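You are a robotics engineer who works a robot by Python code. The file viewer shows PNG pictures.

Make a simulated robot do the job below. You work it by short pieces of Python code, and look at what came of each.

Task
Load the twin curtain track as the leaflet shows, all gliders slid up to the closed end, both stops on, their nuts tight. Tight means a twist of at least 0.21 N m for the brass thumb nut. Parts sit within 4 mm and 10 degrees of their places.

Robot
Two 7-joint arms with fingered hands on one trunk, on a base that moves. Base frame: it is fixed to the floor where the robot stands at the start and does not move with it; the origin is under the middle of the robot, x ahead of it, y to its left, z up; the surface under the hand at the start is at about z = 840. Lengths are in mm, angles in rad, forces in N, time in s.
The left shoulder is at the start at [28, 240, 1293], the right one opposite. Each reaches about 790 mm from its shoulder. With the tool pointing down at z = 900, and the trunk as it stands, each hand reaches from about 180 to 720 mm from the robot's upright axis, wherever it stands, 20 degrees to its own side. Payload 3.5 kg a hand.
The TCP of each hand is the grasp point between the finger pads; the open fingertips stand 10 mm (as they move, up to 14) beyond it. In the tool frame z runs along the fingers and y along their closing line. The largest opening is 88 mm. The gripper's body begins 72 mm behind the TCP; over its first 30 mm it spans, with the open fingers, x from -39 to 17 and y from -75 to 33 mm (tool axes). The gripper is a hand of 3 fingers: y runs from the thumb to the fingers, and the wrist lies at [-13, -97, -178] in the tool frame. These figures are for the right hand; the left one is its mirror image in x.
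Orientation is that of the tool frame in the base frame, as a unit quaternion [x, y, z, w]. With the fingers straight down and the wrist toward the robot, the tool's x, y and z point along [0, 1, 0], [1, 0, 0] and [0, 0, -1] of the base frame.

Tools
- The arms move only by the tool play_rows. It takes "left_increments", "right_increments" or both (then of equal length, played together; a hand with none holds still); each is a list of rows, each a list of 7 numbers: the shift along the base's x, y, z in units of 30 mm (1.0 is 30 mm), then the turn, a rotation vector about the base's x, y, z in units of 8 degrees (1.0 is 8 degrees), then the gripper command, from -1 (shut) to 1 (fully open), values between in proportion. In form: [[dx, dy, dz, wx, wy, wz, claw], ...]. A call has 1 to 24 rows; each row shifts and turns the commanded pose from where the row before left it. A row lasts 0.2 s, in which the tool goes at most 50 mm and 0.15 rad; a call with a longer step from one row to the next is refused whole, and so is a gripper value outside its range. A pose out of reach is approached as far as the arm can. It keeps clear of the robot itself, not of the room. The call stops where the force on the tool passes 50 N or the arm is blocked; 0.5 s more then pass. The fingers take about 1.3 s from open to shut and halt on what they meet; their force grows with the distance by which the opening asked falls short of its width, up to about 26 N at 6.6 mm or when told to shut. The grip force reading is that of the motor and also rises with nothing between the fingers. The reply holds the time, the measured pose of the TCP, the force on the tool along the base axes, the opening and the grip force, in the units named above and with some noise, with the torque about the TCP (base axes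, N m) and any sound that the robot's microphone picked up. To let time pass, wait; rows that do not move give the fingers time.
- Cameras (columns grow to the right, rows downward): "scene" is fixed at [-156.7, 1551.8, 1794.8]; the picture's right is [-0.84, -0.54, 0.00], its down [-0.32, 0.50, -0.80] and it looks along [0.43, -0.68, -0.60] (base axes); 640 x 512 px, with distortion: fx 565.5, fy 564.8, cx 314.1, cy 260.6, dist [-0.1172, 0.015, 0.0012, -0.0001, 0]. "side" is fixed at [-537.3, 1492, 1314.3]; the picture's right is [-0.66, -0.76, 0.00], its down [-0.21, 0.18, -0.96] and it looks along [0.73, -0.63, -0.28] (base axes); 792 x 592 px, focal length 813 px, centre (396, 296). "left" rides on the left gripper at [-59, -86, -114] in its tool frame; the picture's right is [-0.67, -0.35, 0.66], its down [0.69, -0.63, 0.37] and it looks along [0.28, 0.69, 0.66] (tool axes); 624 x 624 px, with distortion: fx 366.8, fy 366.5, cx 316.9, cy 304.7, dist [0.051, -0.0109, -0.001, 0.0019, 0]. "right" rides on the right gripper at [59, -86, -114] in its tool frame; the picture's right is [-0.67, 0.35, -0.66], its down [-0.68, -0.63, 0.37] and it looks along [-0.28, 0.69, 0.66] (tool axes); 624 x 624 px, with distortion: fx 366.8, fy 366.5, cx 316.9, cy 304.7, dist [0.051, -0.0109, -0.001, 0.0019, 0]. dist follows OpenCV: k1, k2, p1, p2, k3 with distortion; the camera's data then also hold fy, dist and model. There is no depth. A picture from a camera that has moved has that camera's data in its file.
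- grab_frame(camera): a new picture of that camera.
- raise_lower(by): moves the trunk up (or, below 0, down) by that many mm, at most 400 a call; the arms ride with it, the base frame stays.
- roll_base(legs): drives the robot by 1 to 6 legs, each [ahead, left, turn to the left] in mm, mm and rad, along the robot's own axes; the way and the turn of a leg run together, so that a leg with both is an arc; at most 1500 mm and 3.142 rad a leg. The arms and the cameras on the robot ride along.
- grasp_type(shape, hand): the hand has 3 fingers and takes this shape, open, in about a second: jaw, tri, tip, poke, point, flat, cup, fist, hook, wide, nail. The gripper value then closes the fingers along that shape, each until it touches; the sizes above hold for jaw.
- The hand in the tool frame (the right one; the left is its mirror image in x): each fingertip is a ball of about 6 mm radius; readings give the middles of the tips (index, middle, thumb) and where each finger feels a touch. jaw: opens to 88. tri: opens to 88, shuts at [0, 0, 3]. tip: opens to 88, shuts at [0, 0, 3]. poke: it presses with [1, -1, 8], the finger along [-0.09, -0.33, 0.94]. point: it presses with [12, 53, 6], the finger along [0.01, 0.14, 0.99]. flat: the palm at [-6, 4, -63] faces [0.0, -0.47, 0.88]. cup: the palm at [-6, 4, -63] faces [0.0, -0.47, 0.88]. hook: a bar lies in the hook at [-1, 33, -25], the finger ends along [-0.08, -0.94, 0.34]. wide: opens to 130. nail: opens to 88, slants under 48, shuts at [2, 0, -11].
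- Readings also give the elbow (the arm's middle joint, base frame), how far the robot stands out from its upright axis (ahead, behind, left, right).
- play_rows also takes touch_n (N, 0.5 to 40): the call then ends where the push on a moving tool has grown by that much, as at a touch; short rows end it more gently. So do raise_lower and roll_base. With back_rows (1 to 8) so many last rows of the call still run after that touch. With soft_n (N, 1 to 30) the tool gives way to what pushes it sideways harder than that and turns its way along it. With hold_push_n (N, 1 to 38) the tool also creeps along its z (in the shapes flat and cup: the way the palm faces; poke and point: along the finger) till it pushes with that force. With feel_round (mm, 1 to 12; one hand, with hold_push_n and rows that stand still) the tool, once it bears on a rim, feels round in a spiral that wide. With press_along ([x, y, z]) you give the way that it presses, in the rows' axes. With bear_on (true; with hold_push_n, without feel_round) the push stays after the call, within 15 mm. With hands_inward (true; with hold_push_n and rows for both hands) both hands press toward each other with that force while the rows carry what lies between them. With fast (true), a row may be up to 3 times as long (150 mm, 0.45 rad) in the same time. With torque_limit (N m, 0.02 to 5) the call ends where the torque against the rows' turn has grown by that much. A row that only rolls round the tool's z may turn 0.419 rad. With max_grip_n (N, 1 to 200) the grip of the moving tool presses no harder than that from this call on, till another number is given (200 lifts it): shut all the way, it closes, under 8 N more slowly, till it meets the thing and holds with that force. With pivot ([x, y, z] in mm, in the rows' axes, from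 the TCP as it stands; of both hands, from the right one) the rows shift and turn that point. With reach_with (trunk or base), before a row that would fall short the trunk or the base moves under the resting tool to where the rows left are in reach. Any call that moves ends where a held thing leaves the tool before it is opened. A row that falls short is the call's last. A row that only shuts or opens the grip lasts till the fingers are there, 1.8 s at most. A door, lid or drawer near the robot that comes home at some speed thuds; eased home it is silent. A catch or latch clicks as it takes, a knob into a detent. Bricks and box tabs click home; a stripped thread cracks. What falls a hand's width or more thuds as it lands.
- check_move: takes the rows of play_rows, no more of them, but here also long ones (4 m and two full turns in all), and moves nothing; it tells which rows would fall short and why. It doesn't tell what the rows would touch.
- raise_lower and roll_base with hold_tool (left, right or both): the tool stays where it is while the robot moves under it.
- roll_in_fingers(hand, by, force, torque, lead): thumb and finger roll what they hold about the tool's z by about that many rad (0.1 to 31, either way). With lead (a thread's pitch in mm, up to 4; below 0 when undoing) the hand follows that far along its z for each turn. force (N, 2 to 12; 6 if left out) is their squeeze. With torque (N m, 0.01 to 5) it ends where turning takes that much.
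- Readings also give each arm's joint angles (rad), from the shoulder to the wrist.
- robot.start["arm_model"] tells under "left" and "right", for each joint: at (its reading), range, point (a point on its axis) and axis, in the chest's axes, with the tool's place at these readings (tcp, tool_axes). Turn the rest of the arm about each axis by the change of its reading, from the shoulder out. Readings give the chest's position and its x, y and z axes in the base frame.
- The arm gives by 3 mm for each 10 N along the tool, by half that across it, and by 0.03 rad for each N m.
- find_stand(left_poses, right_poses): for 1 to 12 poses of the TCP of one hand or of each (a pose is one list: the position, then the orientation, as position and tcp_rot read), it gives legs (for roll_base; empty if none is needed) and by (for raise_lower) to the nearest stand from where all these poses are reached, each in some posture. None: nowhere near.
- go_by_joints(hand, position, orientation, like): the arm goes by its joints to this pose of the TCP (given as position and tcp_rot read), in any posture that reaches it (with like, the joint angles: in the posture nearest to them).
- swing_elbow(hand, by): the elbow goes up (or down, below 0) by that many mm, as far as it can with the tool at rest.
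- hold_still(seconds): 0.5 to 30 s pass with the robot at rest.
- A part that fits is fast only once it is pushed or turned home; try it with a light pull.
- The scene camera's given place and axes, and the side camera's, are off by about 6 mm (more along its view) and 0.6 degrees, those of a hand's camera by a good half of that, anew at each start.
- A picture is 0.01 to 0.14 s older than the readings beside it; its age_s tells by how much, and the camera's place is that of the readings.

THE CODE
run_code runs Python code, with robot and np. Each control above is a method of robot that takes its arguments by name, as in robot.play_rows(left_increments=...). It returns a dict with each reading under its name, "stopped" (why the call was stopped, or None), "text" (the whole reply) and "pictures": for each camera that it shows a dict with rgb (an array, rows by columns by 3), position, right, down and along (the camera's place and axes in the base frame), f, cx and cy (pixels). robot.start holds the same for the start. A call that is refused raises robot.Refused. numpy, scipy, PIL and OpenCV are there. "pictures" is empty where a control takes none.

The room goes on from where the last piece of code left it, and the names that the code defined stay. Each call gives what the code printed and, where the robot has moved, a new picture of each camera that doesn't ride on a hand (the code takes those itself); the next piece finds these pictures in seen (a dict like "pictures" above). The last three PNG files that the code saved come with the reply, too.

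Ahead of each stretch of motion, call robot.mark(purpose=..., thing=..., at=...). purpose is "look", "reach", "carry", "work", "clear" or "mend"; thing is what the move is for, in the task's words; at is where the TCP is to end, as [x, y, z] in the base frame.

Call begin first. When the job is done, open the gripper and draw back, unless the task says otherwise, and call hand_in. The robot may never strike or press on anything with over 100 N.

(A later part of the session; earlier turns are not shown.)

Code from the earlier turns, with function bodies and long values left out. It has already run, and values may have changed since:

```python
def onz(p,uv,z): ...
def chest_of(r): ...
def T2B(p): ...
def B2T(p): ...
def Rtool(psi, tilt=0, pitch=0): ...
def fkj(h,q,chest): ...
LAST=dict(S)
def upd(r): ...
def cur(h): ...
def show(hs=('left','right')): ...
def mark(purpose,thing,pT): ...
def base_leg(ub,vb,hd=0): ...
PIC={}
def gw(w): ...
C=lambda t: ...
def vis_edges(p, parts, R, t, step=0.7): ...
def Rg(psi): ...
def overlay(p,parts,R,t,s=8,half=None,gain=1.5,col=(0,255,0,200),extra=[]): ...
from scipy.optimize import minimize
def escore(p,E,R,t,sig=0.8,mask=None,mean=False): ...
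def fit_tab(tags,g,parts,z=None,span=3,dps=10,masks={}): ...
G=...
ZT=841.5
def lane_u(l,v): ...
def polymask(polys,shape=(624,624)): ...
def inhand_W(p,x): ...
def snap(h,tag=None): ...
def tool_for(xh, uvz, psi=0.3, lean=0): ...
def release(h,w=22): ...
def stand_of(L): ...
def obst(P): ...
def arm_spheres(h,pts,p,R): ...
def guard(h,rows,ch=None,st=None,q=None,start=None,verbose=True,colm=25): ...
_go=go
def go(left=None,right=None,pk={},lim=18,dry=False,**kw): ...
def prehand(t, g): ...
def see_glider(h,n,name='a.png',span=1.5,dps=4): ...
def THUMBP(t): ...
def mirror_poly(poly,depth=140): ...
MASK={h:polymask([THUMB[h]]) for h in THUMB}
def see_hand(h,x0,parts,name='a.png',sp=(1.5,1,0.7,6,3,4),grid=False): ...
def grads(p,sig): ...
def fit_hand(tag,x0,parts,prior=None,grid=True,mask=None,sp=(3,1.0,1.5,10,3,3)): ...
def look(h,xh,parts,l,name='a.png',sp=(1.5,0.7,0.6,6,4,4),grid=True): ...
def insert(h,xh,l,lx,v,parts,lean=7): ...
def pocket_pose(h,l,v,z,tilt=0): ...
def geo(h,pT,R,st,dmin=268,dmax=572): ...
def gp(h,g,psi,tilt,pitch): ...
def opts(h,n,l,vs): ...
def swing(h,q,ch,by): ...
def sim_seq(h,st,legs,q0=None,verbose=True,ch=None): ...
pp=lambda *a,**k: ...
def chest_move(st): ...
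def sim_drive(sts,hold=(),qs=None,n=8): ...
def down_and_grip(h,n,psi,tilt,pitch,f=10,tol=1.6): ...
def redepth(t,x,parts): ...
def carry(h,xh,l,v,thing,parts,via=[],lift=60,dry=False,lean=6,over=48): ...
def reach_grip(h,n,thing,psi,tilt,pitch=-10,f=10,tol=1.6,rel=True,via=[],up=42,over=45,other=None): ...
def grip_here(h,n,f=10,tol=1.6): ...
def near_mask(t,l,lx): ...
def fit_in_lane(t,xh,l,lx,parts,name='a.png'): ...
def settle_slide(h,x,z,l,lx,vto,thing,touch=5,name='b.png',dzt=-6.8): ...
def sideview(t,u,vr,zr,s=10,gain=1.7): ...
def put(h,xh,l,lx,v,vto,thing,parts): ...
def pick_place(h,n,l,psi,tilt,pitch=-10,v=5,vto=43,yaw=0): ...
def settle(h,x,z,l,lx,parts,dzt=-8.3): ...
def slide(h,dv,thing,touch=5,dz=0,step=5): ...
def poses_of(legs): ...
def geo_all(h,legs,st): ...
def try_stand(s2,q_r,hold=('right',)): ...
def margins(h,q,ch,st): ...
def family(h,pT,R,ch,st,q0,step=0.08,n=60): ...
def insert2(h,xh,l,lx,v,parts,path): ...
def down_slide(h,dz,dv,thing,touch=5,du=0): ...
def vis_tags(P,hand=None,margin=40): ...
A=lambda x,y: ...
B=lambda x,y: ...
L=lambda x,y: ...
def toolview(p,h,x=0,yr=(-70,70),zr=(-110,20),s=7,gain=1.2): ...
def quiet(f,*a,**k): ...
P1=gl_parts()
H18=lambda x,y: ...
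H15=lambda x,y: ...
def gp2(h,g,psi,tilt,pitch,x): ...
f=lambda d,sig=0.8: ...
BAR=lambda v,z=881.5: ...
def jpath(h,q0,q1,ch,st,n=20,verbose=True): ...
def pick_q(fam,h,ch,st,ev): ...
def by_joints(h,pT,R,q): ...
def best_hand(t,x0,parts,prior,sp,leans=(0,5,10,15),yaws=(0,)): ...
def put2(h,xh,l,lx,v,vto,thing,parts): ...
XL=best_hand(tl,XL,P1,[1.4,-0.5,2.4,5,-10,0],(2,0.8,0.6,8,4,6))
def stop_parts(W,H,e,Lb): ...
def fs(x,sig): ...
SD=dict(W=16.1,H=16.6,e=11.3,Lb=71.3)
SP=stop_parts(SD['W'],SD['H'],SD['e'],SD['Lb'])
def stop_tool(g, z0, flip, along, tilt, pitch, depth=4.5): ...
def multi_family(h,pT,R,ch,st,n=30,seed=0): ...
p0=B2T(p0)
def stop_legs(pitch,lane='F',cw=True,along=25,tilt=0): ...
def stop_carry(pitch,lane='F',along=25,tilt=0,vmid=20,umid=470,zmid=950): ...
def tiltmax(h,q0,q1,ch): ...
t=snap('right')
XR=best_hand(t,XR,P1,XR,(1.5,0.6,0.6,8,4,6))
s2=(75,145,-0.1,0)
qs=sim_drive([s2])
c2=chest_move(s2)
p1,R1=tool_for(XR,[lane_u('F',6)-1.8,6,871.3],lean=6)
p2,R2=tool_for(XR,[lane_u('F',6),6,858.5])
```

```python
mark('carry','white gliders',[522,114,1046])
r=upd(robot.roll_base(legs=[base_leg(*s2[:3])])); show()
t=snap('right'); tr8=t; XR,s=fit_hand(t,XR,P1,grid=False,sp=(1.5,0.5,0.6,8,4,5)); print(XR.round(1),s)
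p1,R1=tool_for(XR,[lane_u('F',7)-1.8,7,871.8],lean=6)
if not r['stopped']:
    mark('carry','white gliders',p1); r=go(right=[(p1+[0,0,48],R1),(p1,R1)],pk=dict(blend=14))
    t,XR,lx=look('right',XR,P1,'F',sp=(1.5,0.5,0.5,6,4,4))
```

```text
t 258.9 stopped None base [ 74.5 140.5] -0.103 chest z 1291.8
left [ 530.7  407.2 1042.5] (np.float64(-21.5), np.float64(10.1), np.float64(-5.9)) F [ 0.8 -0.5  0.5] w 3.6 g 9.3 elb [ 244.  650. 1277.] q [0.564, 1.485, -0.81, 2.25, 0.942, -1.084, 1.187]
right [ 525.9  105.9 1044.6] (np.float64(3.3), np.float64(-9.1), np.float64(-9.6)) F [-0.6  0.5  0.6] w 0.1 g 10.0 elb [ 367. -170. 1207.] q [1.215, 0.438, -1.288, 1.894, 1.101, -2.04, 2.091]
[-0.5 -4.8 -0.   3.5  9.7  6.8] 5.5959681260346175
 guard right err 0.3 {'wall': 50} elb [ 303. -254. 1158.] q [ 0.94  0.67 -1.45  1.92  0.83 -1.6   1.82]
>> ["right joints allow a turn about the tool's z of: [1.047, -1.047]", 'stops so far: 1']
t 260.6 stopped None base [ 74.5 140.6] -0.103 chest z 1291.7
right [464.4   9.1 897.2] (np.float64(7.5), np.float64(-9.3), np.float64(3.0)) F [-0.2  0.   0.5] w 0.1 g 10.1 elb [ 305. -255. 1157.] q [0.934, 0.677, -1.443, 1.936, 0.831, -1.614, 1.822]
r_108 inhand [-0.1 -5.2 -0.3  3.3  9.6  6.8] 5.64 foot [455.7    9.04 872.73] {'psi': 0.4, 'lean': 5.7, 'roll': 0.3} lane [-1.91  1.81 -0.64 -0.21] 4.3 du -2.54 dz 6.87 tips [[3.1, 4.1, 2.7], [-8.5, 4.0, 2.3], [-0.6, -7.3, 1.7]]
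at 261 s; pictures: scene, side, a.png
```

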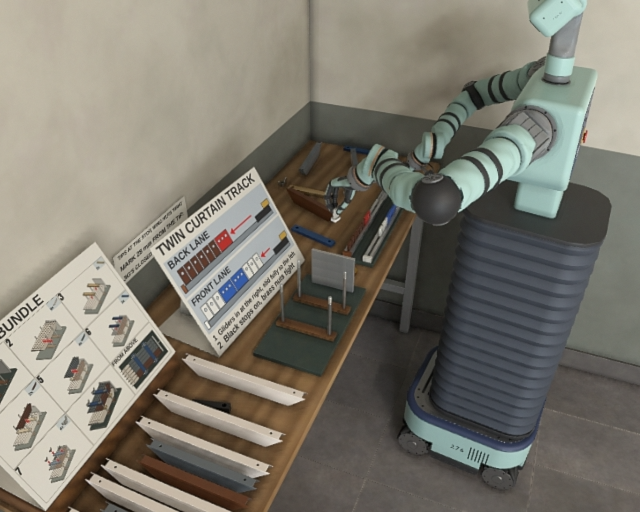

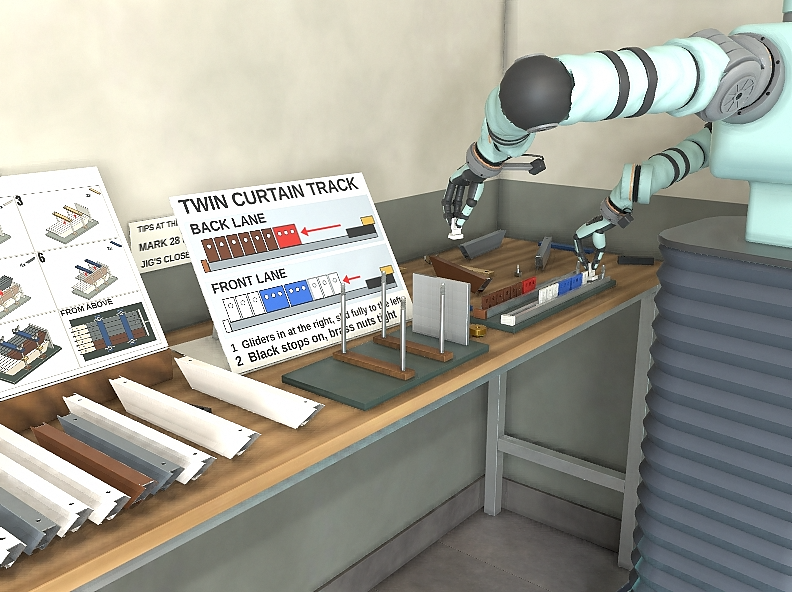

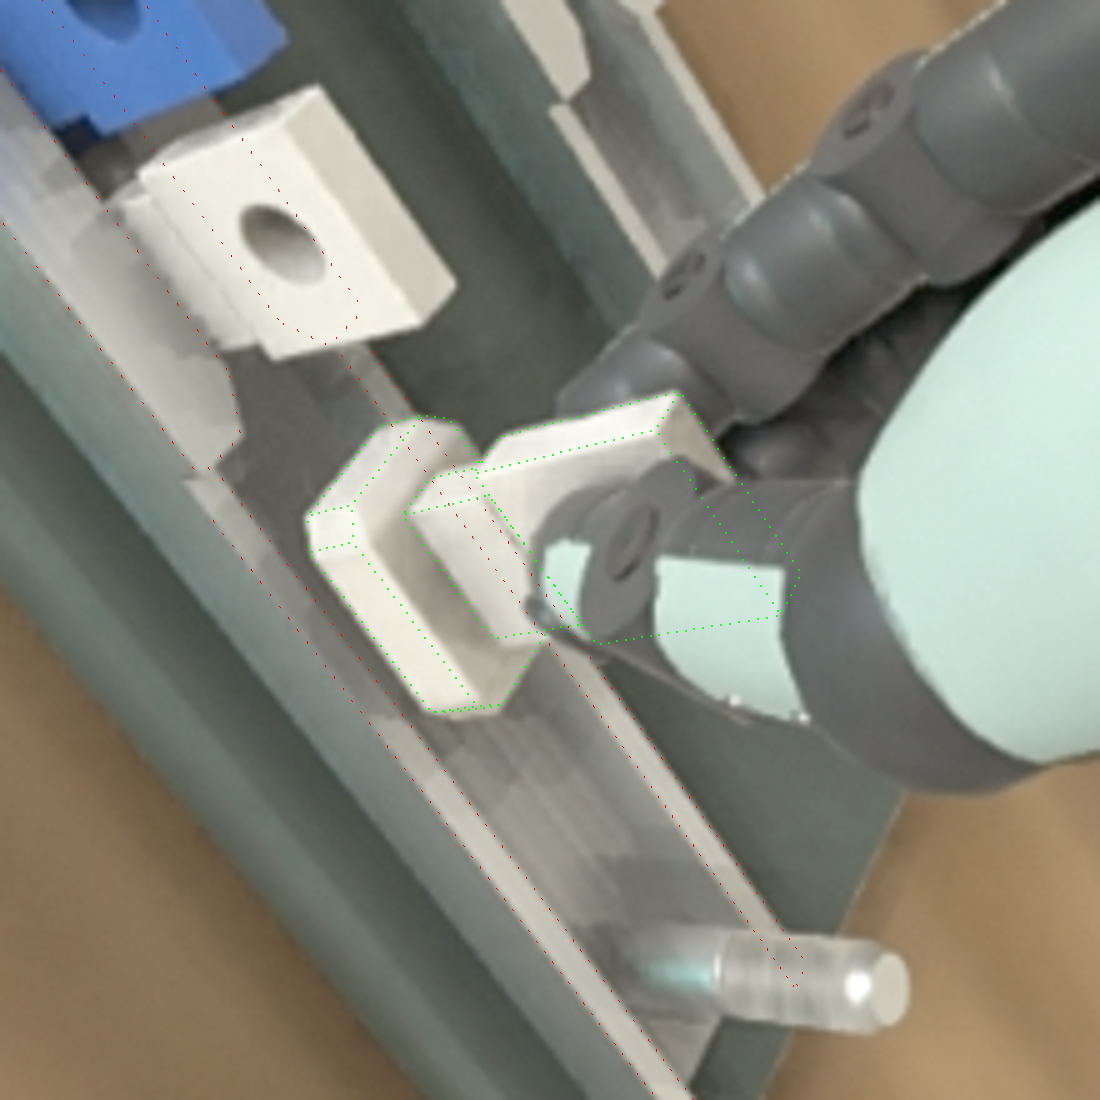

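```python
XR=np.array([-0.8,-4.1,1.1,3.3,9.6,6.8])
t,lx,XR,z,r=put2('right',XR,'F',lx,8,42,'white gliders',P1)
```

```text
>> ['stops so far: 1']
t 262.5 stopped None base [ 74.5 140.6] -0.103 chest z 1291.3
right [465.1   8.5 884.5] (np.float64(7.2), np.float64(-9.6), np.float64(-2.5)) F [-0.4  0.2  2.1] w 0.1 g 10.3 elb [ 294. -258. 1142.] q [0.888, 0.67, -1.48, 1.937, 0.661, -1.606, 1.892]
r_109 foot [460.11   7.67 857.62] {'psi': 0.2, 'lean': 0.3, 'roll': -0.1} lane [-1.59  1.63 -0.66  0.03] du 1.54 dz -8.22
in lane: du 0.1 v 7.2 dz -6.9 yaw 1.3 lean 0.2 roll -0.3 score 4.77 inhand [ 0.2 -5.4 -0.5  3.   9.8  5.5]
>> ['stops so far: 1']
t 264.6 stopped None base [ 74.5 140.6] -0.103 chest z 1291.4
right [463.4  44.  884.3] (np.float64(7.1), np.float64(-10.1), np.float64(-2.9)) F [-0.6 -1.2  1.1] w 0.1 g 9.9 elb [ 299. -228. 1126.] q [0.878, 0.553, -1.459, 1.883, 0.681, -1.698, 1.915]
r_110 (array([458.47,  43.71, 859.34]), {'psi': 1.5, 'lean': -0.3, 'roll': 0.1})
at 265 s; pictures: scene, side, a.png, b.png
```

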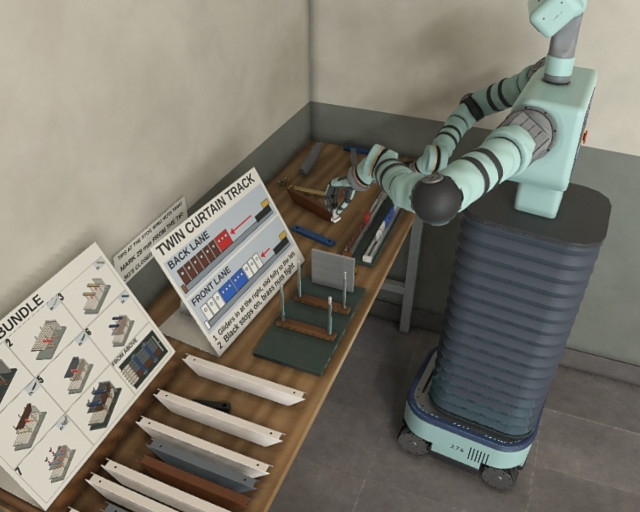

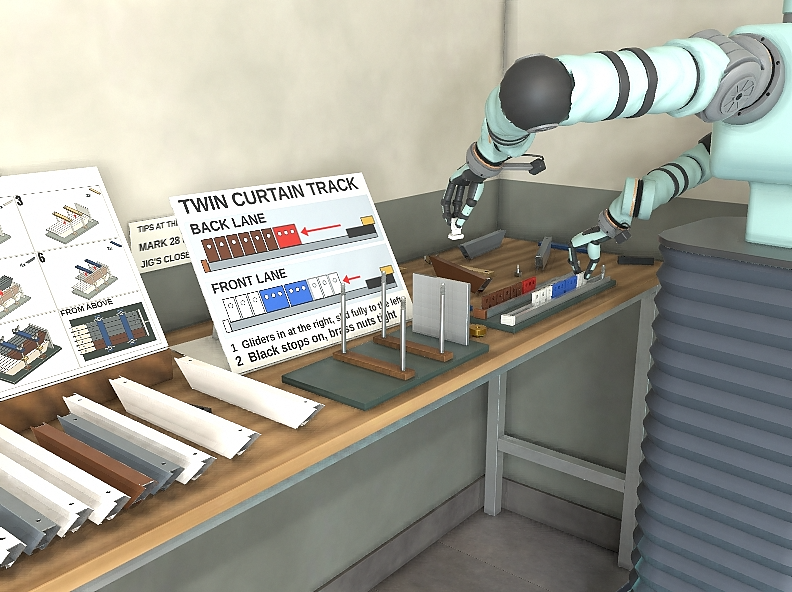

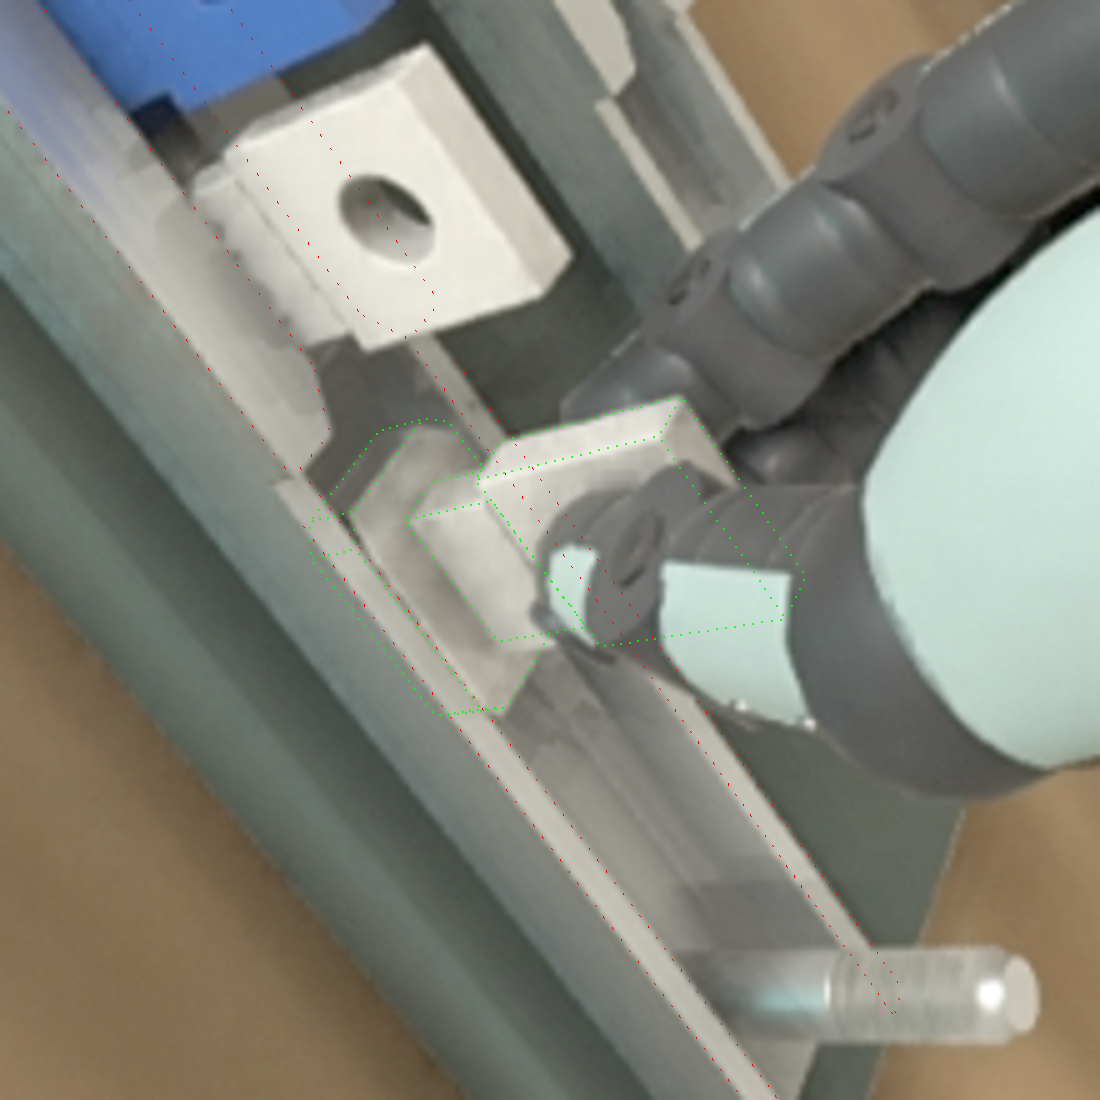

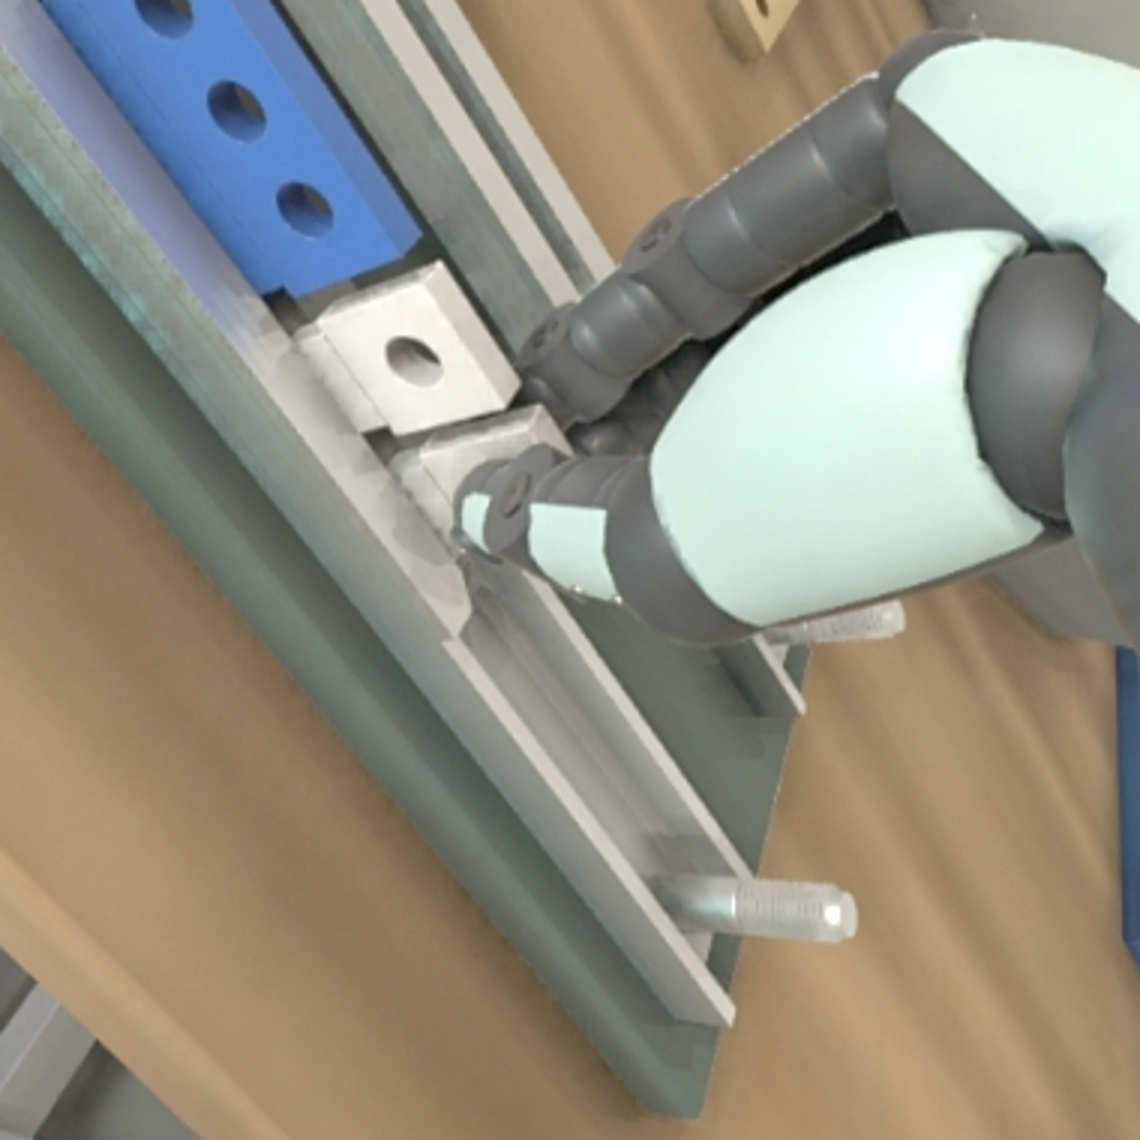

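```python
pw=C('r_89'); H16=lambda x,y:((x+.5)/1.6-.5,(y+.5)/1.6-.5)
print([B2T(onz(pw,H16(*q),ZT)).round(1).tolist() for q in ((597,735),(588,850),(575,990))])
p0,R0=cur('right'); p0=B2T(p0); st=stand_of(LAST); ch=chest_of(LAST)
pS,RS=stop_tool(G['S1'],ZT,True,25,0,-3); print(pS)
ext=np.array([[x,y,z] for x in (-17,13) for y,z in ((40,-5),(52,-28),(48,-45),(37,-75))],float); print('finger outline v',B2T(T2B(pS)+ext@RS.T)[:,1].round())
for end in ([0,-5,60],[5,-30,70]):
    E,W,qU=sim_seq('right',st,[('up',[(p0+[0,0,35],R0),(p0+end,R0)])],ch=ch)
    fam=family('right',pS+[0,15,60],RS,ch,st,qU); qS=pick_q(fam,'right',ch,st,-200); print(qS.round(2)); jpath('right',qU,qS,ch,st)
```

```text
[[530.7, -356.5, 841.5], [480.0, -357.8, 841.5], [435.1, -357.7, 841.5]]
[ 495.05606186 -290.81521599  856.14890979]
finger outline v [-333. -342. -338. -328. -317. -326. -322. -311.]
   up err 0.0 {} [ 307. -237. 1150.] [ 0.94  0.61 -1.36  2.03  0.86 -1.85  1.92]
[ 0.22  0.31 -0.02  1.75  0.33 -1.85  1.53]
{'wall': 45, 'bench': 103, 'col': 97}
[[464.0, 39.0, 946.0], [486.0, 45.0, 962.0], [508.0, 40.0, 976.0], [529.0, 25.0, 987.0], [546.0, 0.0, 994.0], [559.0, -33.0, 995.0], [566.0, -74.0, 991.0], [564.0, -121.0, 980.0], [552.0, -172.0, 963.0], [530.0, -224.0, 941.0], [495.0, -276.0, 916.0]]
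   up err 0.0 {'wall': 48} [ 302. -259. 1166.] [ 0.95  0.7  -1.35  2.07  0.87 -1.79  1.89]
[ 0.22  0.32 -0.03  1.75  0.35 -1.85  1.54]
{'wall': 45, 'bench': 103, 'col': 99}
[[469.0, 14.0, 956.0], [491.0, 21.0, 971.0], [513.0, 19.0, 984.0], [533.0, 6.0, 995.0], [549.0, -16.0, 1002.0], [562.0, -47.0, 1003.0], [568.0, -85.0, 997.0], [565.0, -129.0, 985.0], [553.0, -177.0, 967.0], [530.0, -227.0, 944.0], [495.0, -276.0, 916.0]]
at 265 s; pictures: none, as the robot has not moved
```

```python
mark('clear','white gliders',p0+[0,-3,50]); release('right',25)
r=go(right=[(p0+[0,0,35],None),(p0+[0,-3,50],None)],pk=dict(blend=8))
qU=np.array(LAST['right_joint angles']); fam=family('right',pS+[0,15,60],RS,ch,st,qU); qS=pick_q(fam,'right',ch,st,-200); W,ps=jpath('right',qU,qS,ch,st); assert W['wall']>35
mark('reach','black stop',pS); r=by_joints('right',pS+[0,15,60],RS,qS)
t=snap('right'); tS=t
def stop_ov(t,R,tt,name='a.png',size=1000,gain=1.9,half=None,extra=[]):
    circ=[(tt+np.array([[4.5*np.cos(a),4.5*np.sin(a),SD['H']] for a in np.linspace(0,2*np.pi,24)])@R.T,(255,0,0,255))]
    im=overlay(C(t),SP,R,tt,size,half=half,gain=gain,extra=circ+extra)
    if name: im.save(name)
    return im
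g,s=fit_tab([t],G['S1'],SP,span=2,dps=3,masks={t:MASK['right']&polymask([THUMBP(t)])}); print(g.round(1),s); stop_ov(t,Rg(g[2]),T2B([g[0],g[1],ZT]))
```

```text
released 23.8 265.9
 guard right err 0.3 {'wall': 74} elb [ 306. -234. 1146.] q [ 0.93  0.6  -1.38  2.    0.83 -1.83  1.92]
>> ["right joints allow a turn about the tool's z of: [1.047, -1.222]", 'stops so far: 1']
t 266.7 stopped None base [ 74.5 140.6] -0.103 chest z 1292.8
right [463.8  40.9 935.4] (np.float64(7.1), np.float64(-10.0), np.float64(-2.9)) F [-0.4  0.8  0.1] w 23.9 g 0.0 elb [ 305. -235. 1148.] q [0.922, 0.602, -1.379, 2.016, 0.829, -1.836, 1.93]
{'wall': 45, 'bench': 103, 'col': 96}
[[461.0, 41.0, 937.0], [484.0, 46.0, 954.0], [506.0, 42.0, 969.0], [527.0, 27.0, 981.0], [545.0, 2.0, 989.0], [558.0, -32.0, 991.0], [565.0, -73.0, 987.0], [563.0, -120.0, 977.0], [552.0, -171.0, 961.0], [529.0, -224.0, 940.0], [495.0, -276.0, 916.0]]
>> ['stops so far: 1']
t 268.9 stopped None base [ 74.5 140.6] -0.103 chest z 1292.8
right [ 495.  -277.4  915.9] (np.float64(-56.9), np.float64(0.1), np.float64(-2.8)) F [-0.6  0.5 -0.3] w 23.9 g 0.1 elb [ 147. -188. 1013.] q [0.213, 0.272, 0.016, 1.761, 0.305, -1.841, 1.482]
[ 515.7 -275.8  122.9] 5.080123417871288
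at 269 s; pictures: scene, side, a.png
```

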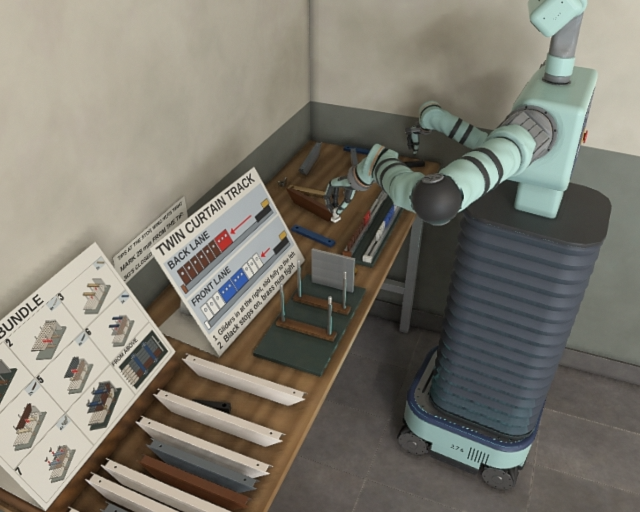

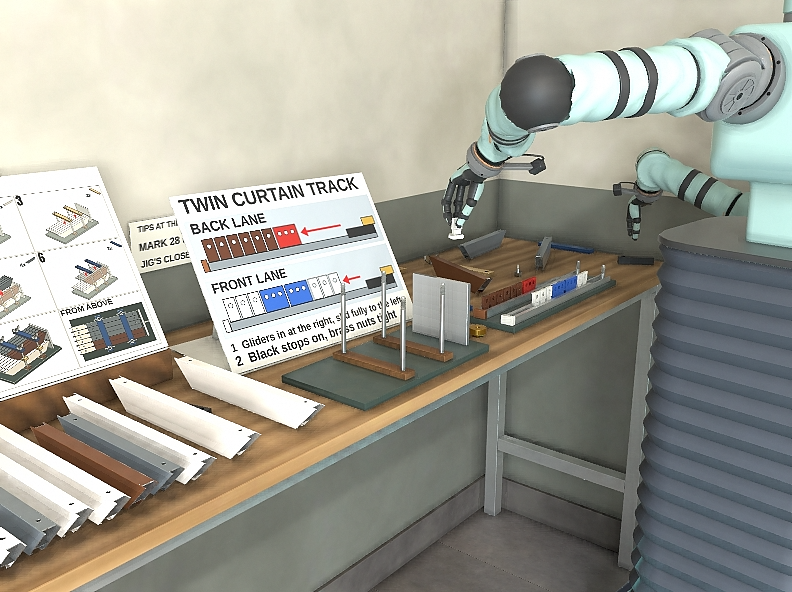

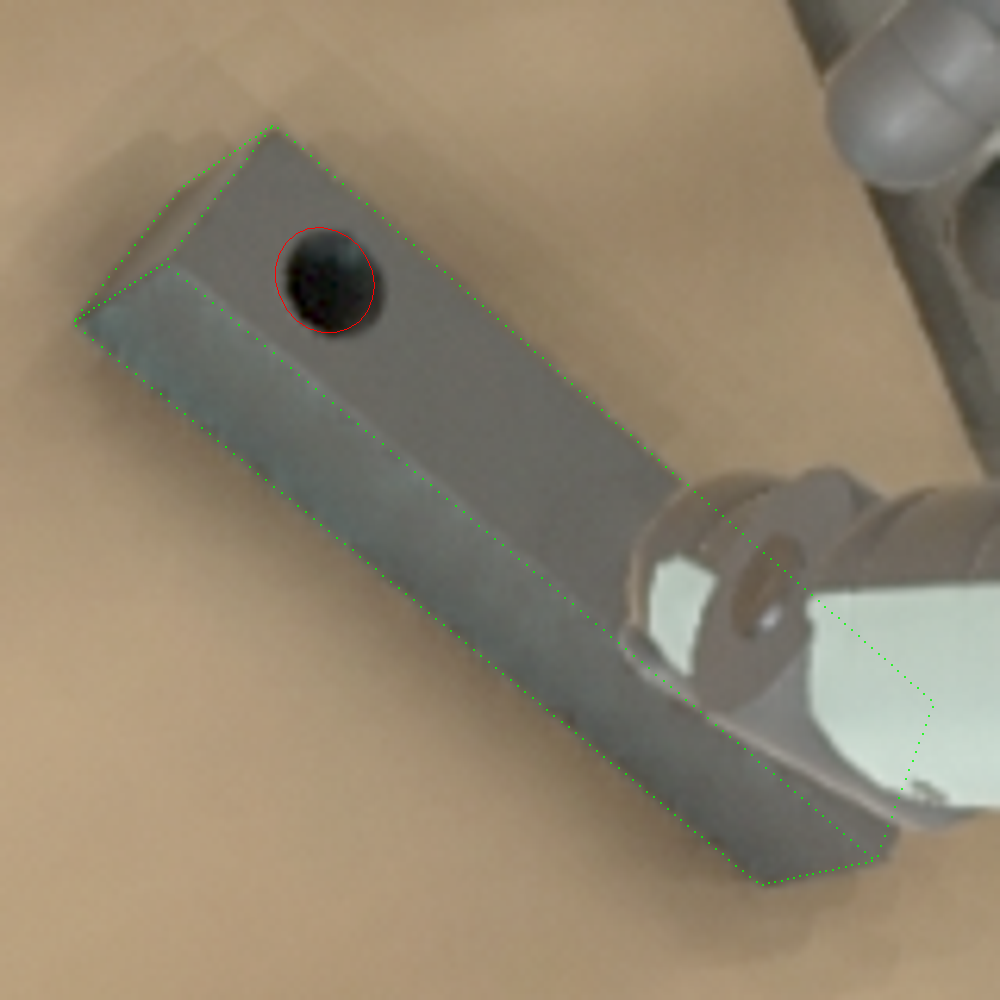

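```python
def stop_edges(p,parts,R,t,H,rh=4.5,step=0.7):
    pts,dirs,sil=vis_edges(p,parts,R,t,step); a=np.linspace(0,2*np.pi,80,endpoint=False)
    return np.vstack([pts,np.c_[rh*np.cos(a),rh*np.sin(a),np.full(80,H)]]),np.vstack([dirs,np.c_[-np.sin(a),np.cos(a),0*a]]),np.r_[sil,np.ones(80,bool)]
tags=[tS,'r_89','r_76','r0']; ps_=[C(k) for k in tags]; ms=[MASK['right']&polymask([THUMBP(k)]) if k in('r_89',tS) else None for k in tags]
def fs(x,sig):
    parts=stop_parts(*x[3:7]); s=0
    for i,(p,m) in enumerate(zip(ps_,ms)):
        tt=T2B([x[0]+x[8+2*i],x[1]+x[9+2*i],ZT]); E=stop_edges(p,parts,Rg(x[2]),tt,x[4],x[7]); s+=escore(p,E,Rg(x[2]),tt,sig,m,True)*(2 if i==0 else 1)
    return -s+0.02*(x[8:]**2).sum()
x=np.r_[515.1,-276.5,123.1,16.1,16.8,12,70.8,4.5,0,0.4,np.zeros(6)]
for sig in (1.0,0.7):
    x=minimize(fs,x,args=(sig,),method='Powell',options=dict(xtol=0.02,ftol=1e-4,maxfev=3000)).x; print(x.round(2).tolist(),fs(x,sig))
SD=dict(W=x[3],H=x[4],e=x[5],Lb=x[6],rh=x[7]); SP=stop_parts(*x[3:7]); G['S1']=np.array([x[0]+x[8],x[1]+x[9],x[2]])
stop_ov(tS,Rg(x[2]),T2B([*G['S1'][:2],ZT]))
```

```text
[515.28, -277.03, 122.9, 15.4, 17.5, 11.85, 71.18, 4.38, -0.18, 1.15, -0.01, 0.36, -0.77, 0.26, -0.29, 0.51] -22.886499944180144
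[515.24, -276.86, 122.98, 15.14, 17.79, 11.87, 71.45, 4.42, -0.16, 1.13, 0.13, 0.51, -0.88, 0.21, -0.29, 0.5] -24.351409499100185
at 269 s; pictures: a.png
```

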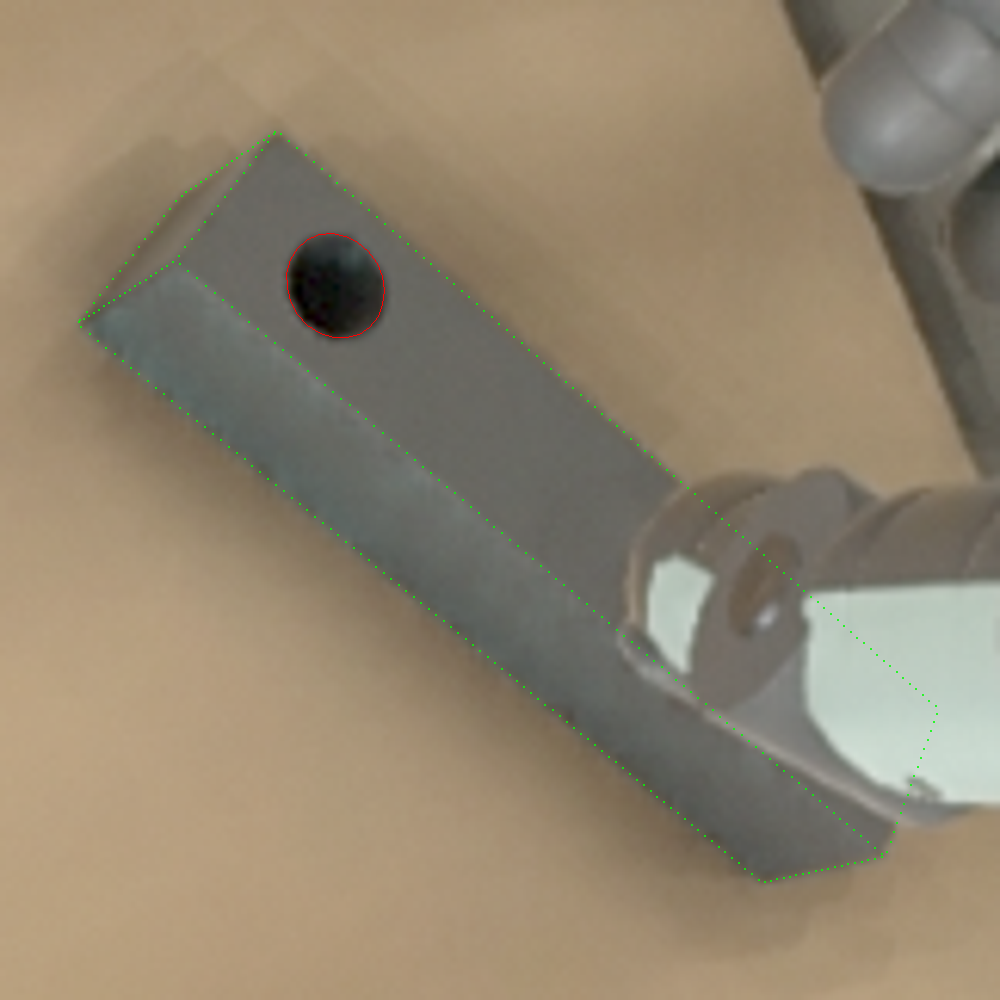

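```python
pS,RS=stop_tool(G['S1'],ZT,True,25,0,-3,depth=5); print(pS)
tl=snap('left'); XL,s=fit_hand(tl,XL,P1,prior=[1.0,-0.1,2.0,3,-10.5,-2.5],grid=False,sp=(1.5,0.5,0.5,6,4,4)); print(XL.round(1),s,LAST['left_fingertips'])
p1,R1=tool_for(XL,[lane_u('F',6)-1.8,6,871.8],lean=6)
wl=[(p1+[10,70,95],R1),(p1+[0,0,48],R1),(p1,R1)]; wr=[(pS+[0,0,28],RS),(pS,RS)]
go(left=wl,right=wr,pk=dict(blend=14),dry=True)
```

```text
[ 494.58333147 -290.06264031  856.84166524]
[  0.4  -0.7   2.4   2.5 -10.4   1. ] 4.188418062701432 [[-4.9, 4.9, 3.3], [9.0, 6.2, 1.8], [-0.6, -6.8, 1.4]]
 guard left err 0.3 {'col': 89} elb [ 356.  267. 1127.] q [ 1.02 -0.04 -1.33  1.26  1.03 -2.03  2.22]
 guard right err 0.0 {'wall': 30, 'bench': 43} elb [ 139. -202. 1016.] q [ 0.19  0.33 -0.06  1.57  0.22 -1.59  1.51]
 arms apart 65
 rows 15
at 269 s; pictures: none, as the robot has not moved
```

```python
mark('carry','white gliders',p1); r=_go(wl,wr,dict(blend=14))
t,XL,lxl=look('left',XL,P1,'F',sp=(1.5,0.5,0.5,6,4,5))
def fit_stop_bench(t,g,span=1.5):
    p=C(t); m=MASK[p['hand']]&polymask([THUMBP(t)]); g=np.array(g,float)
    for sig in (1.6,0.8):
        E=stop_edges(p,SP,Rg(g[2]),T2B([g[0],g[1],ZT]),SD['H'],SD['rh']); f=lambda x:-escore(p,E,Rg(x[2]),T2B([x[0],x[1],ZT]),sig,m,True)
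        if sig>1 and span: g=min([g+[a,b,c] for a in np.linspace(-span,span,5) for b in np.linspace(-span,span,5) for c in (-span,0,span)],key=f)
        g=minimize(f,g,method='Nelder-Mead',options=dict(initial_simplex=np.vstack([g,g+np.diag([.5,.5,.7])]),xatol=0.02,fatol=1e-4)).x
    return g,-f(g)
tr=snap('right'); g,s=fit_stop_bench(tr,G['S1']); pp_=PIC[tr]; c=T2B([g[0],g[1],ZT])+Rg(g[2])@np.array([0,25,SD['H']-5]); print(g.round(1),s,'grip point in tool',(pp_['R'].T@(c-pp_['tcp'])).round(1),LAST['right_fingertips'])
stop_ov(tr,Rg(g[2]),T2B([g[0],g[1],ZT]),'b.png')
```

```text
>> ["left joints allow a turn about the tool's z of: [2.443, -0.524]", "right joints allow a turn about the tool's z of: [1.047, -2.967]", 'stops so far: 1']
t 273.1 stopped None base [ 74.5 140.6] -0.103 chest z 1293.0
left [460.7   4.8 900.4] (np.float64(1.1), np.float64(10.3), np.float64(3.6)) F [0.3 0.4 0.1] w 1.6 g 9.9 elb [ 362.  267. 1137.] q [1.066, -0.026, -1.389, 1.29, 1.1, -2.019, 2.271]
right [ 494.4 -289.9  855. ] (np.float64(-56.9), np.float64(-0.1), np.float64(-3.2)) F [-0.3 -0.  -0.5] w 23.9 g 0.0 elb [ 138. -198. 1015.] q [0.182, 0.316, -0.051, 1.59, 0.209, -1.6, 1.499]
l_113 inhand [-0.9 -1.6  1.6  5.6 -9.8 -0.3] 4.35 foot [455.82   4.18 872.56] {'psi': 1.9, 'lean': 9.1, 'roll': -0.2} lane [ 1.21 -1.6  -0.22 -0.1 ] 5.1 du -5.57 dz 6.28 tips [[-4.9, 4.9, 3.3], [9.0, 6.2, 1.8], [0.5, -6.3, 2.4]]
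[ 514.1 -275.2  123.7] 4.845659328340992 grip point in tool [ 0.2 -1.3  2.3] [[4.8, 18.6, 3.5], [-9.3, 18.8, 4.1], [-0.2, -18.9, 2.1]]
at 273 s; pictures: scene, side, a.png, b.png
```

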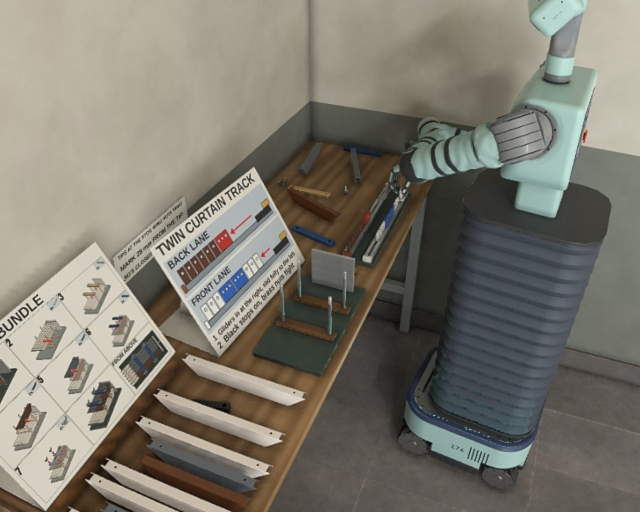

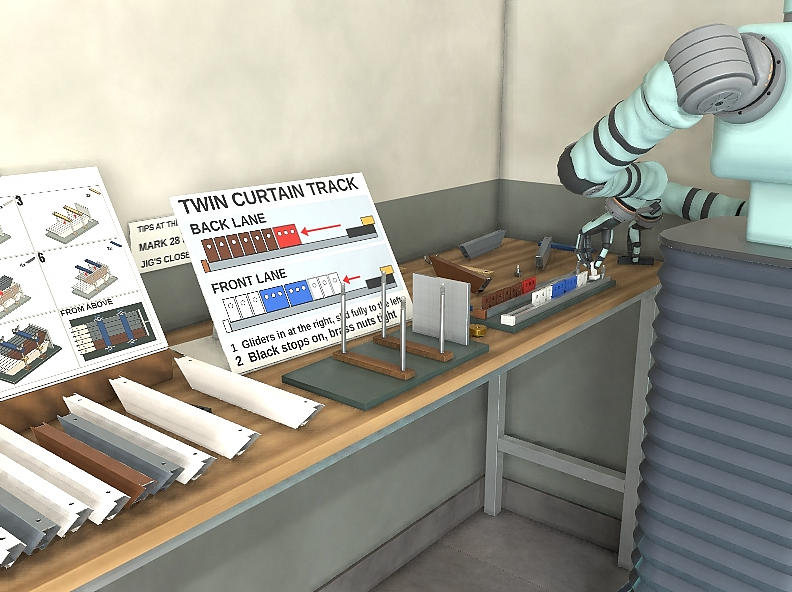

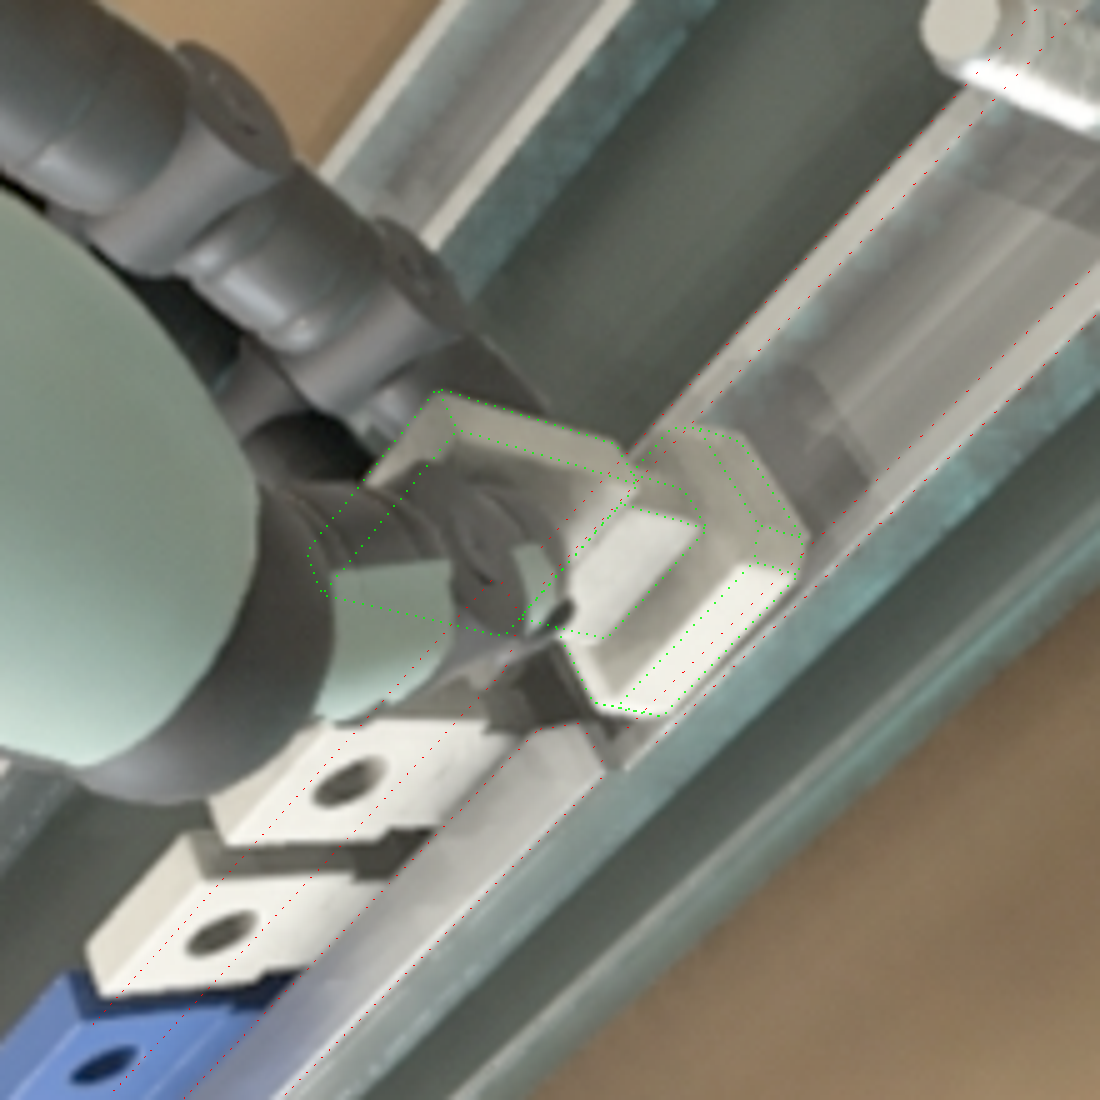

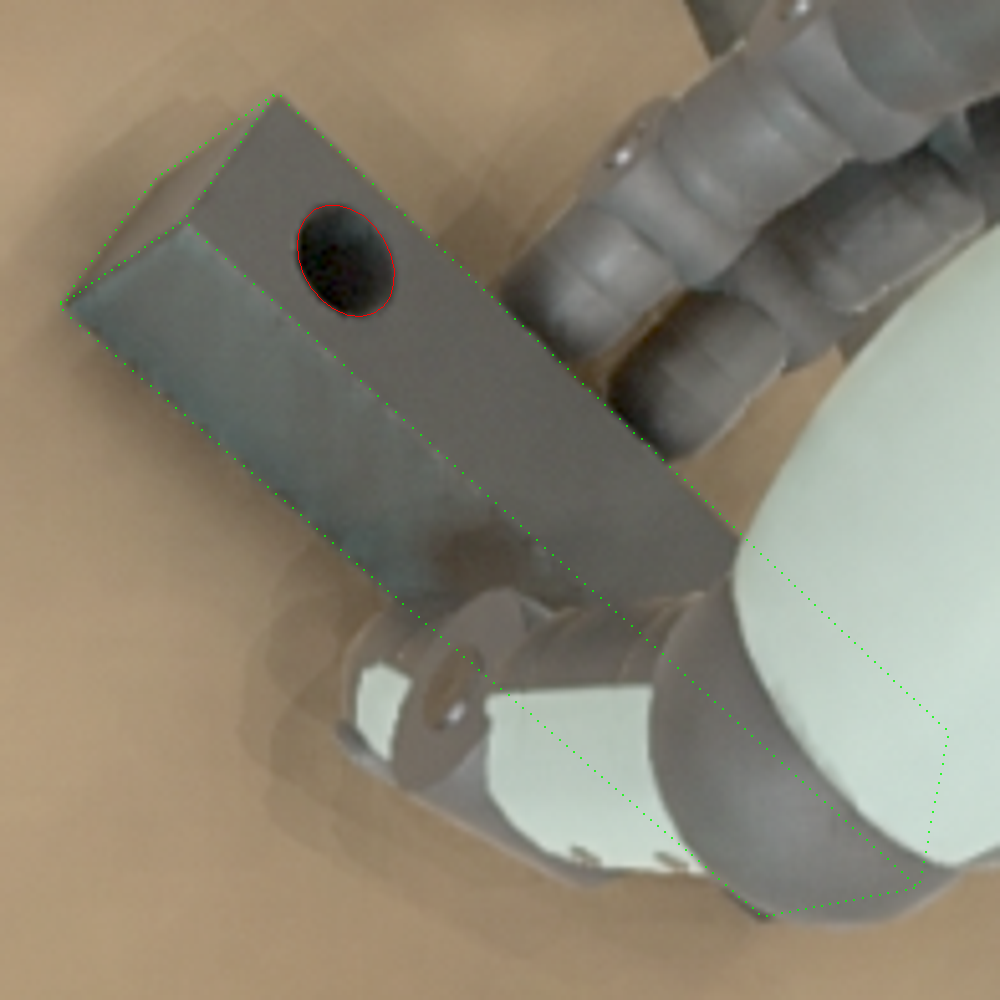

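```python
XL=np.array([-0.6,-1.2,2.1,5.6,-9.8,-0.3])
t,lxl,XL,z,r=put2('left',XL,'F',lxl,5,95,'white gliders',P1)
```

```text
>> ['stops so far: 1']
t 275.1 stopped None base [ 74.5 140.6] -0.103 chest z 1293.0
left [459.5   4.8 886.8] (np.float64(-0.4), np.float64(10.1), np.float64(-5.7)) F [1.3 0.4 0. ] w 1.3 g 9.7 elb [ 358.  266. 1127.] q [1.035, -0.042, -1.489, 1.3, 0.939, -2.021, 2.36]
l_115 foot [461.09   5.6  859.1 ] {'psi': 0.5, 'lean': -0.2, 'roll': -0.3} lane [ 0.94 -1.05  0.16  0.01] du -0.02 dz -7.56
in lane: du -0.1 v 3.7 dz -5.3 yaw -1.6 lean -4.6 roll 2.1 score 3.98 inhand [ -1.9  -3.   -0.5   1.1 -12.4   0.8]
>> ['stops so far: 1']
t 279.8 stopped None base [ 74.5 140.6] -0.103 chest z 1293.2
left [464.2  95.1 884.5] (np.float64(-0.5), np.float64(12.0), np.float64(-1.0)) F [-0.3 -0.6  1.2] w 1.0 g 10.2 elb [ 381.  350. 1130.] q [1.009, 0.25, -1.506, 1.621, 1.042, -2.063, 2.379]
l_116 (array([461.45,  92.88, 859.14]), {'psi': -1.2, 'lean': 0.2, 'roll': 0.5})
at 280 s; pictures: scene, side, a.png, b.png
```

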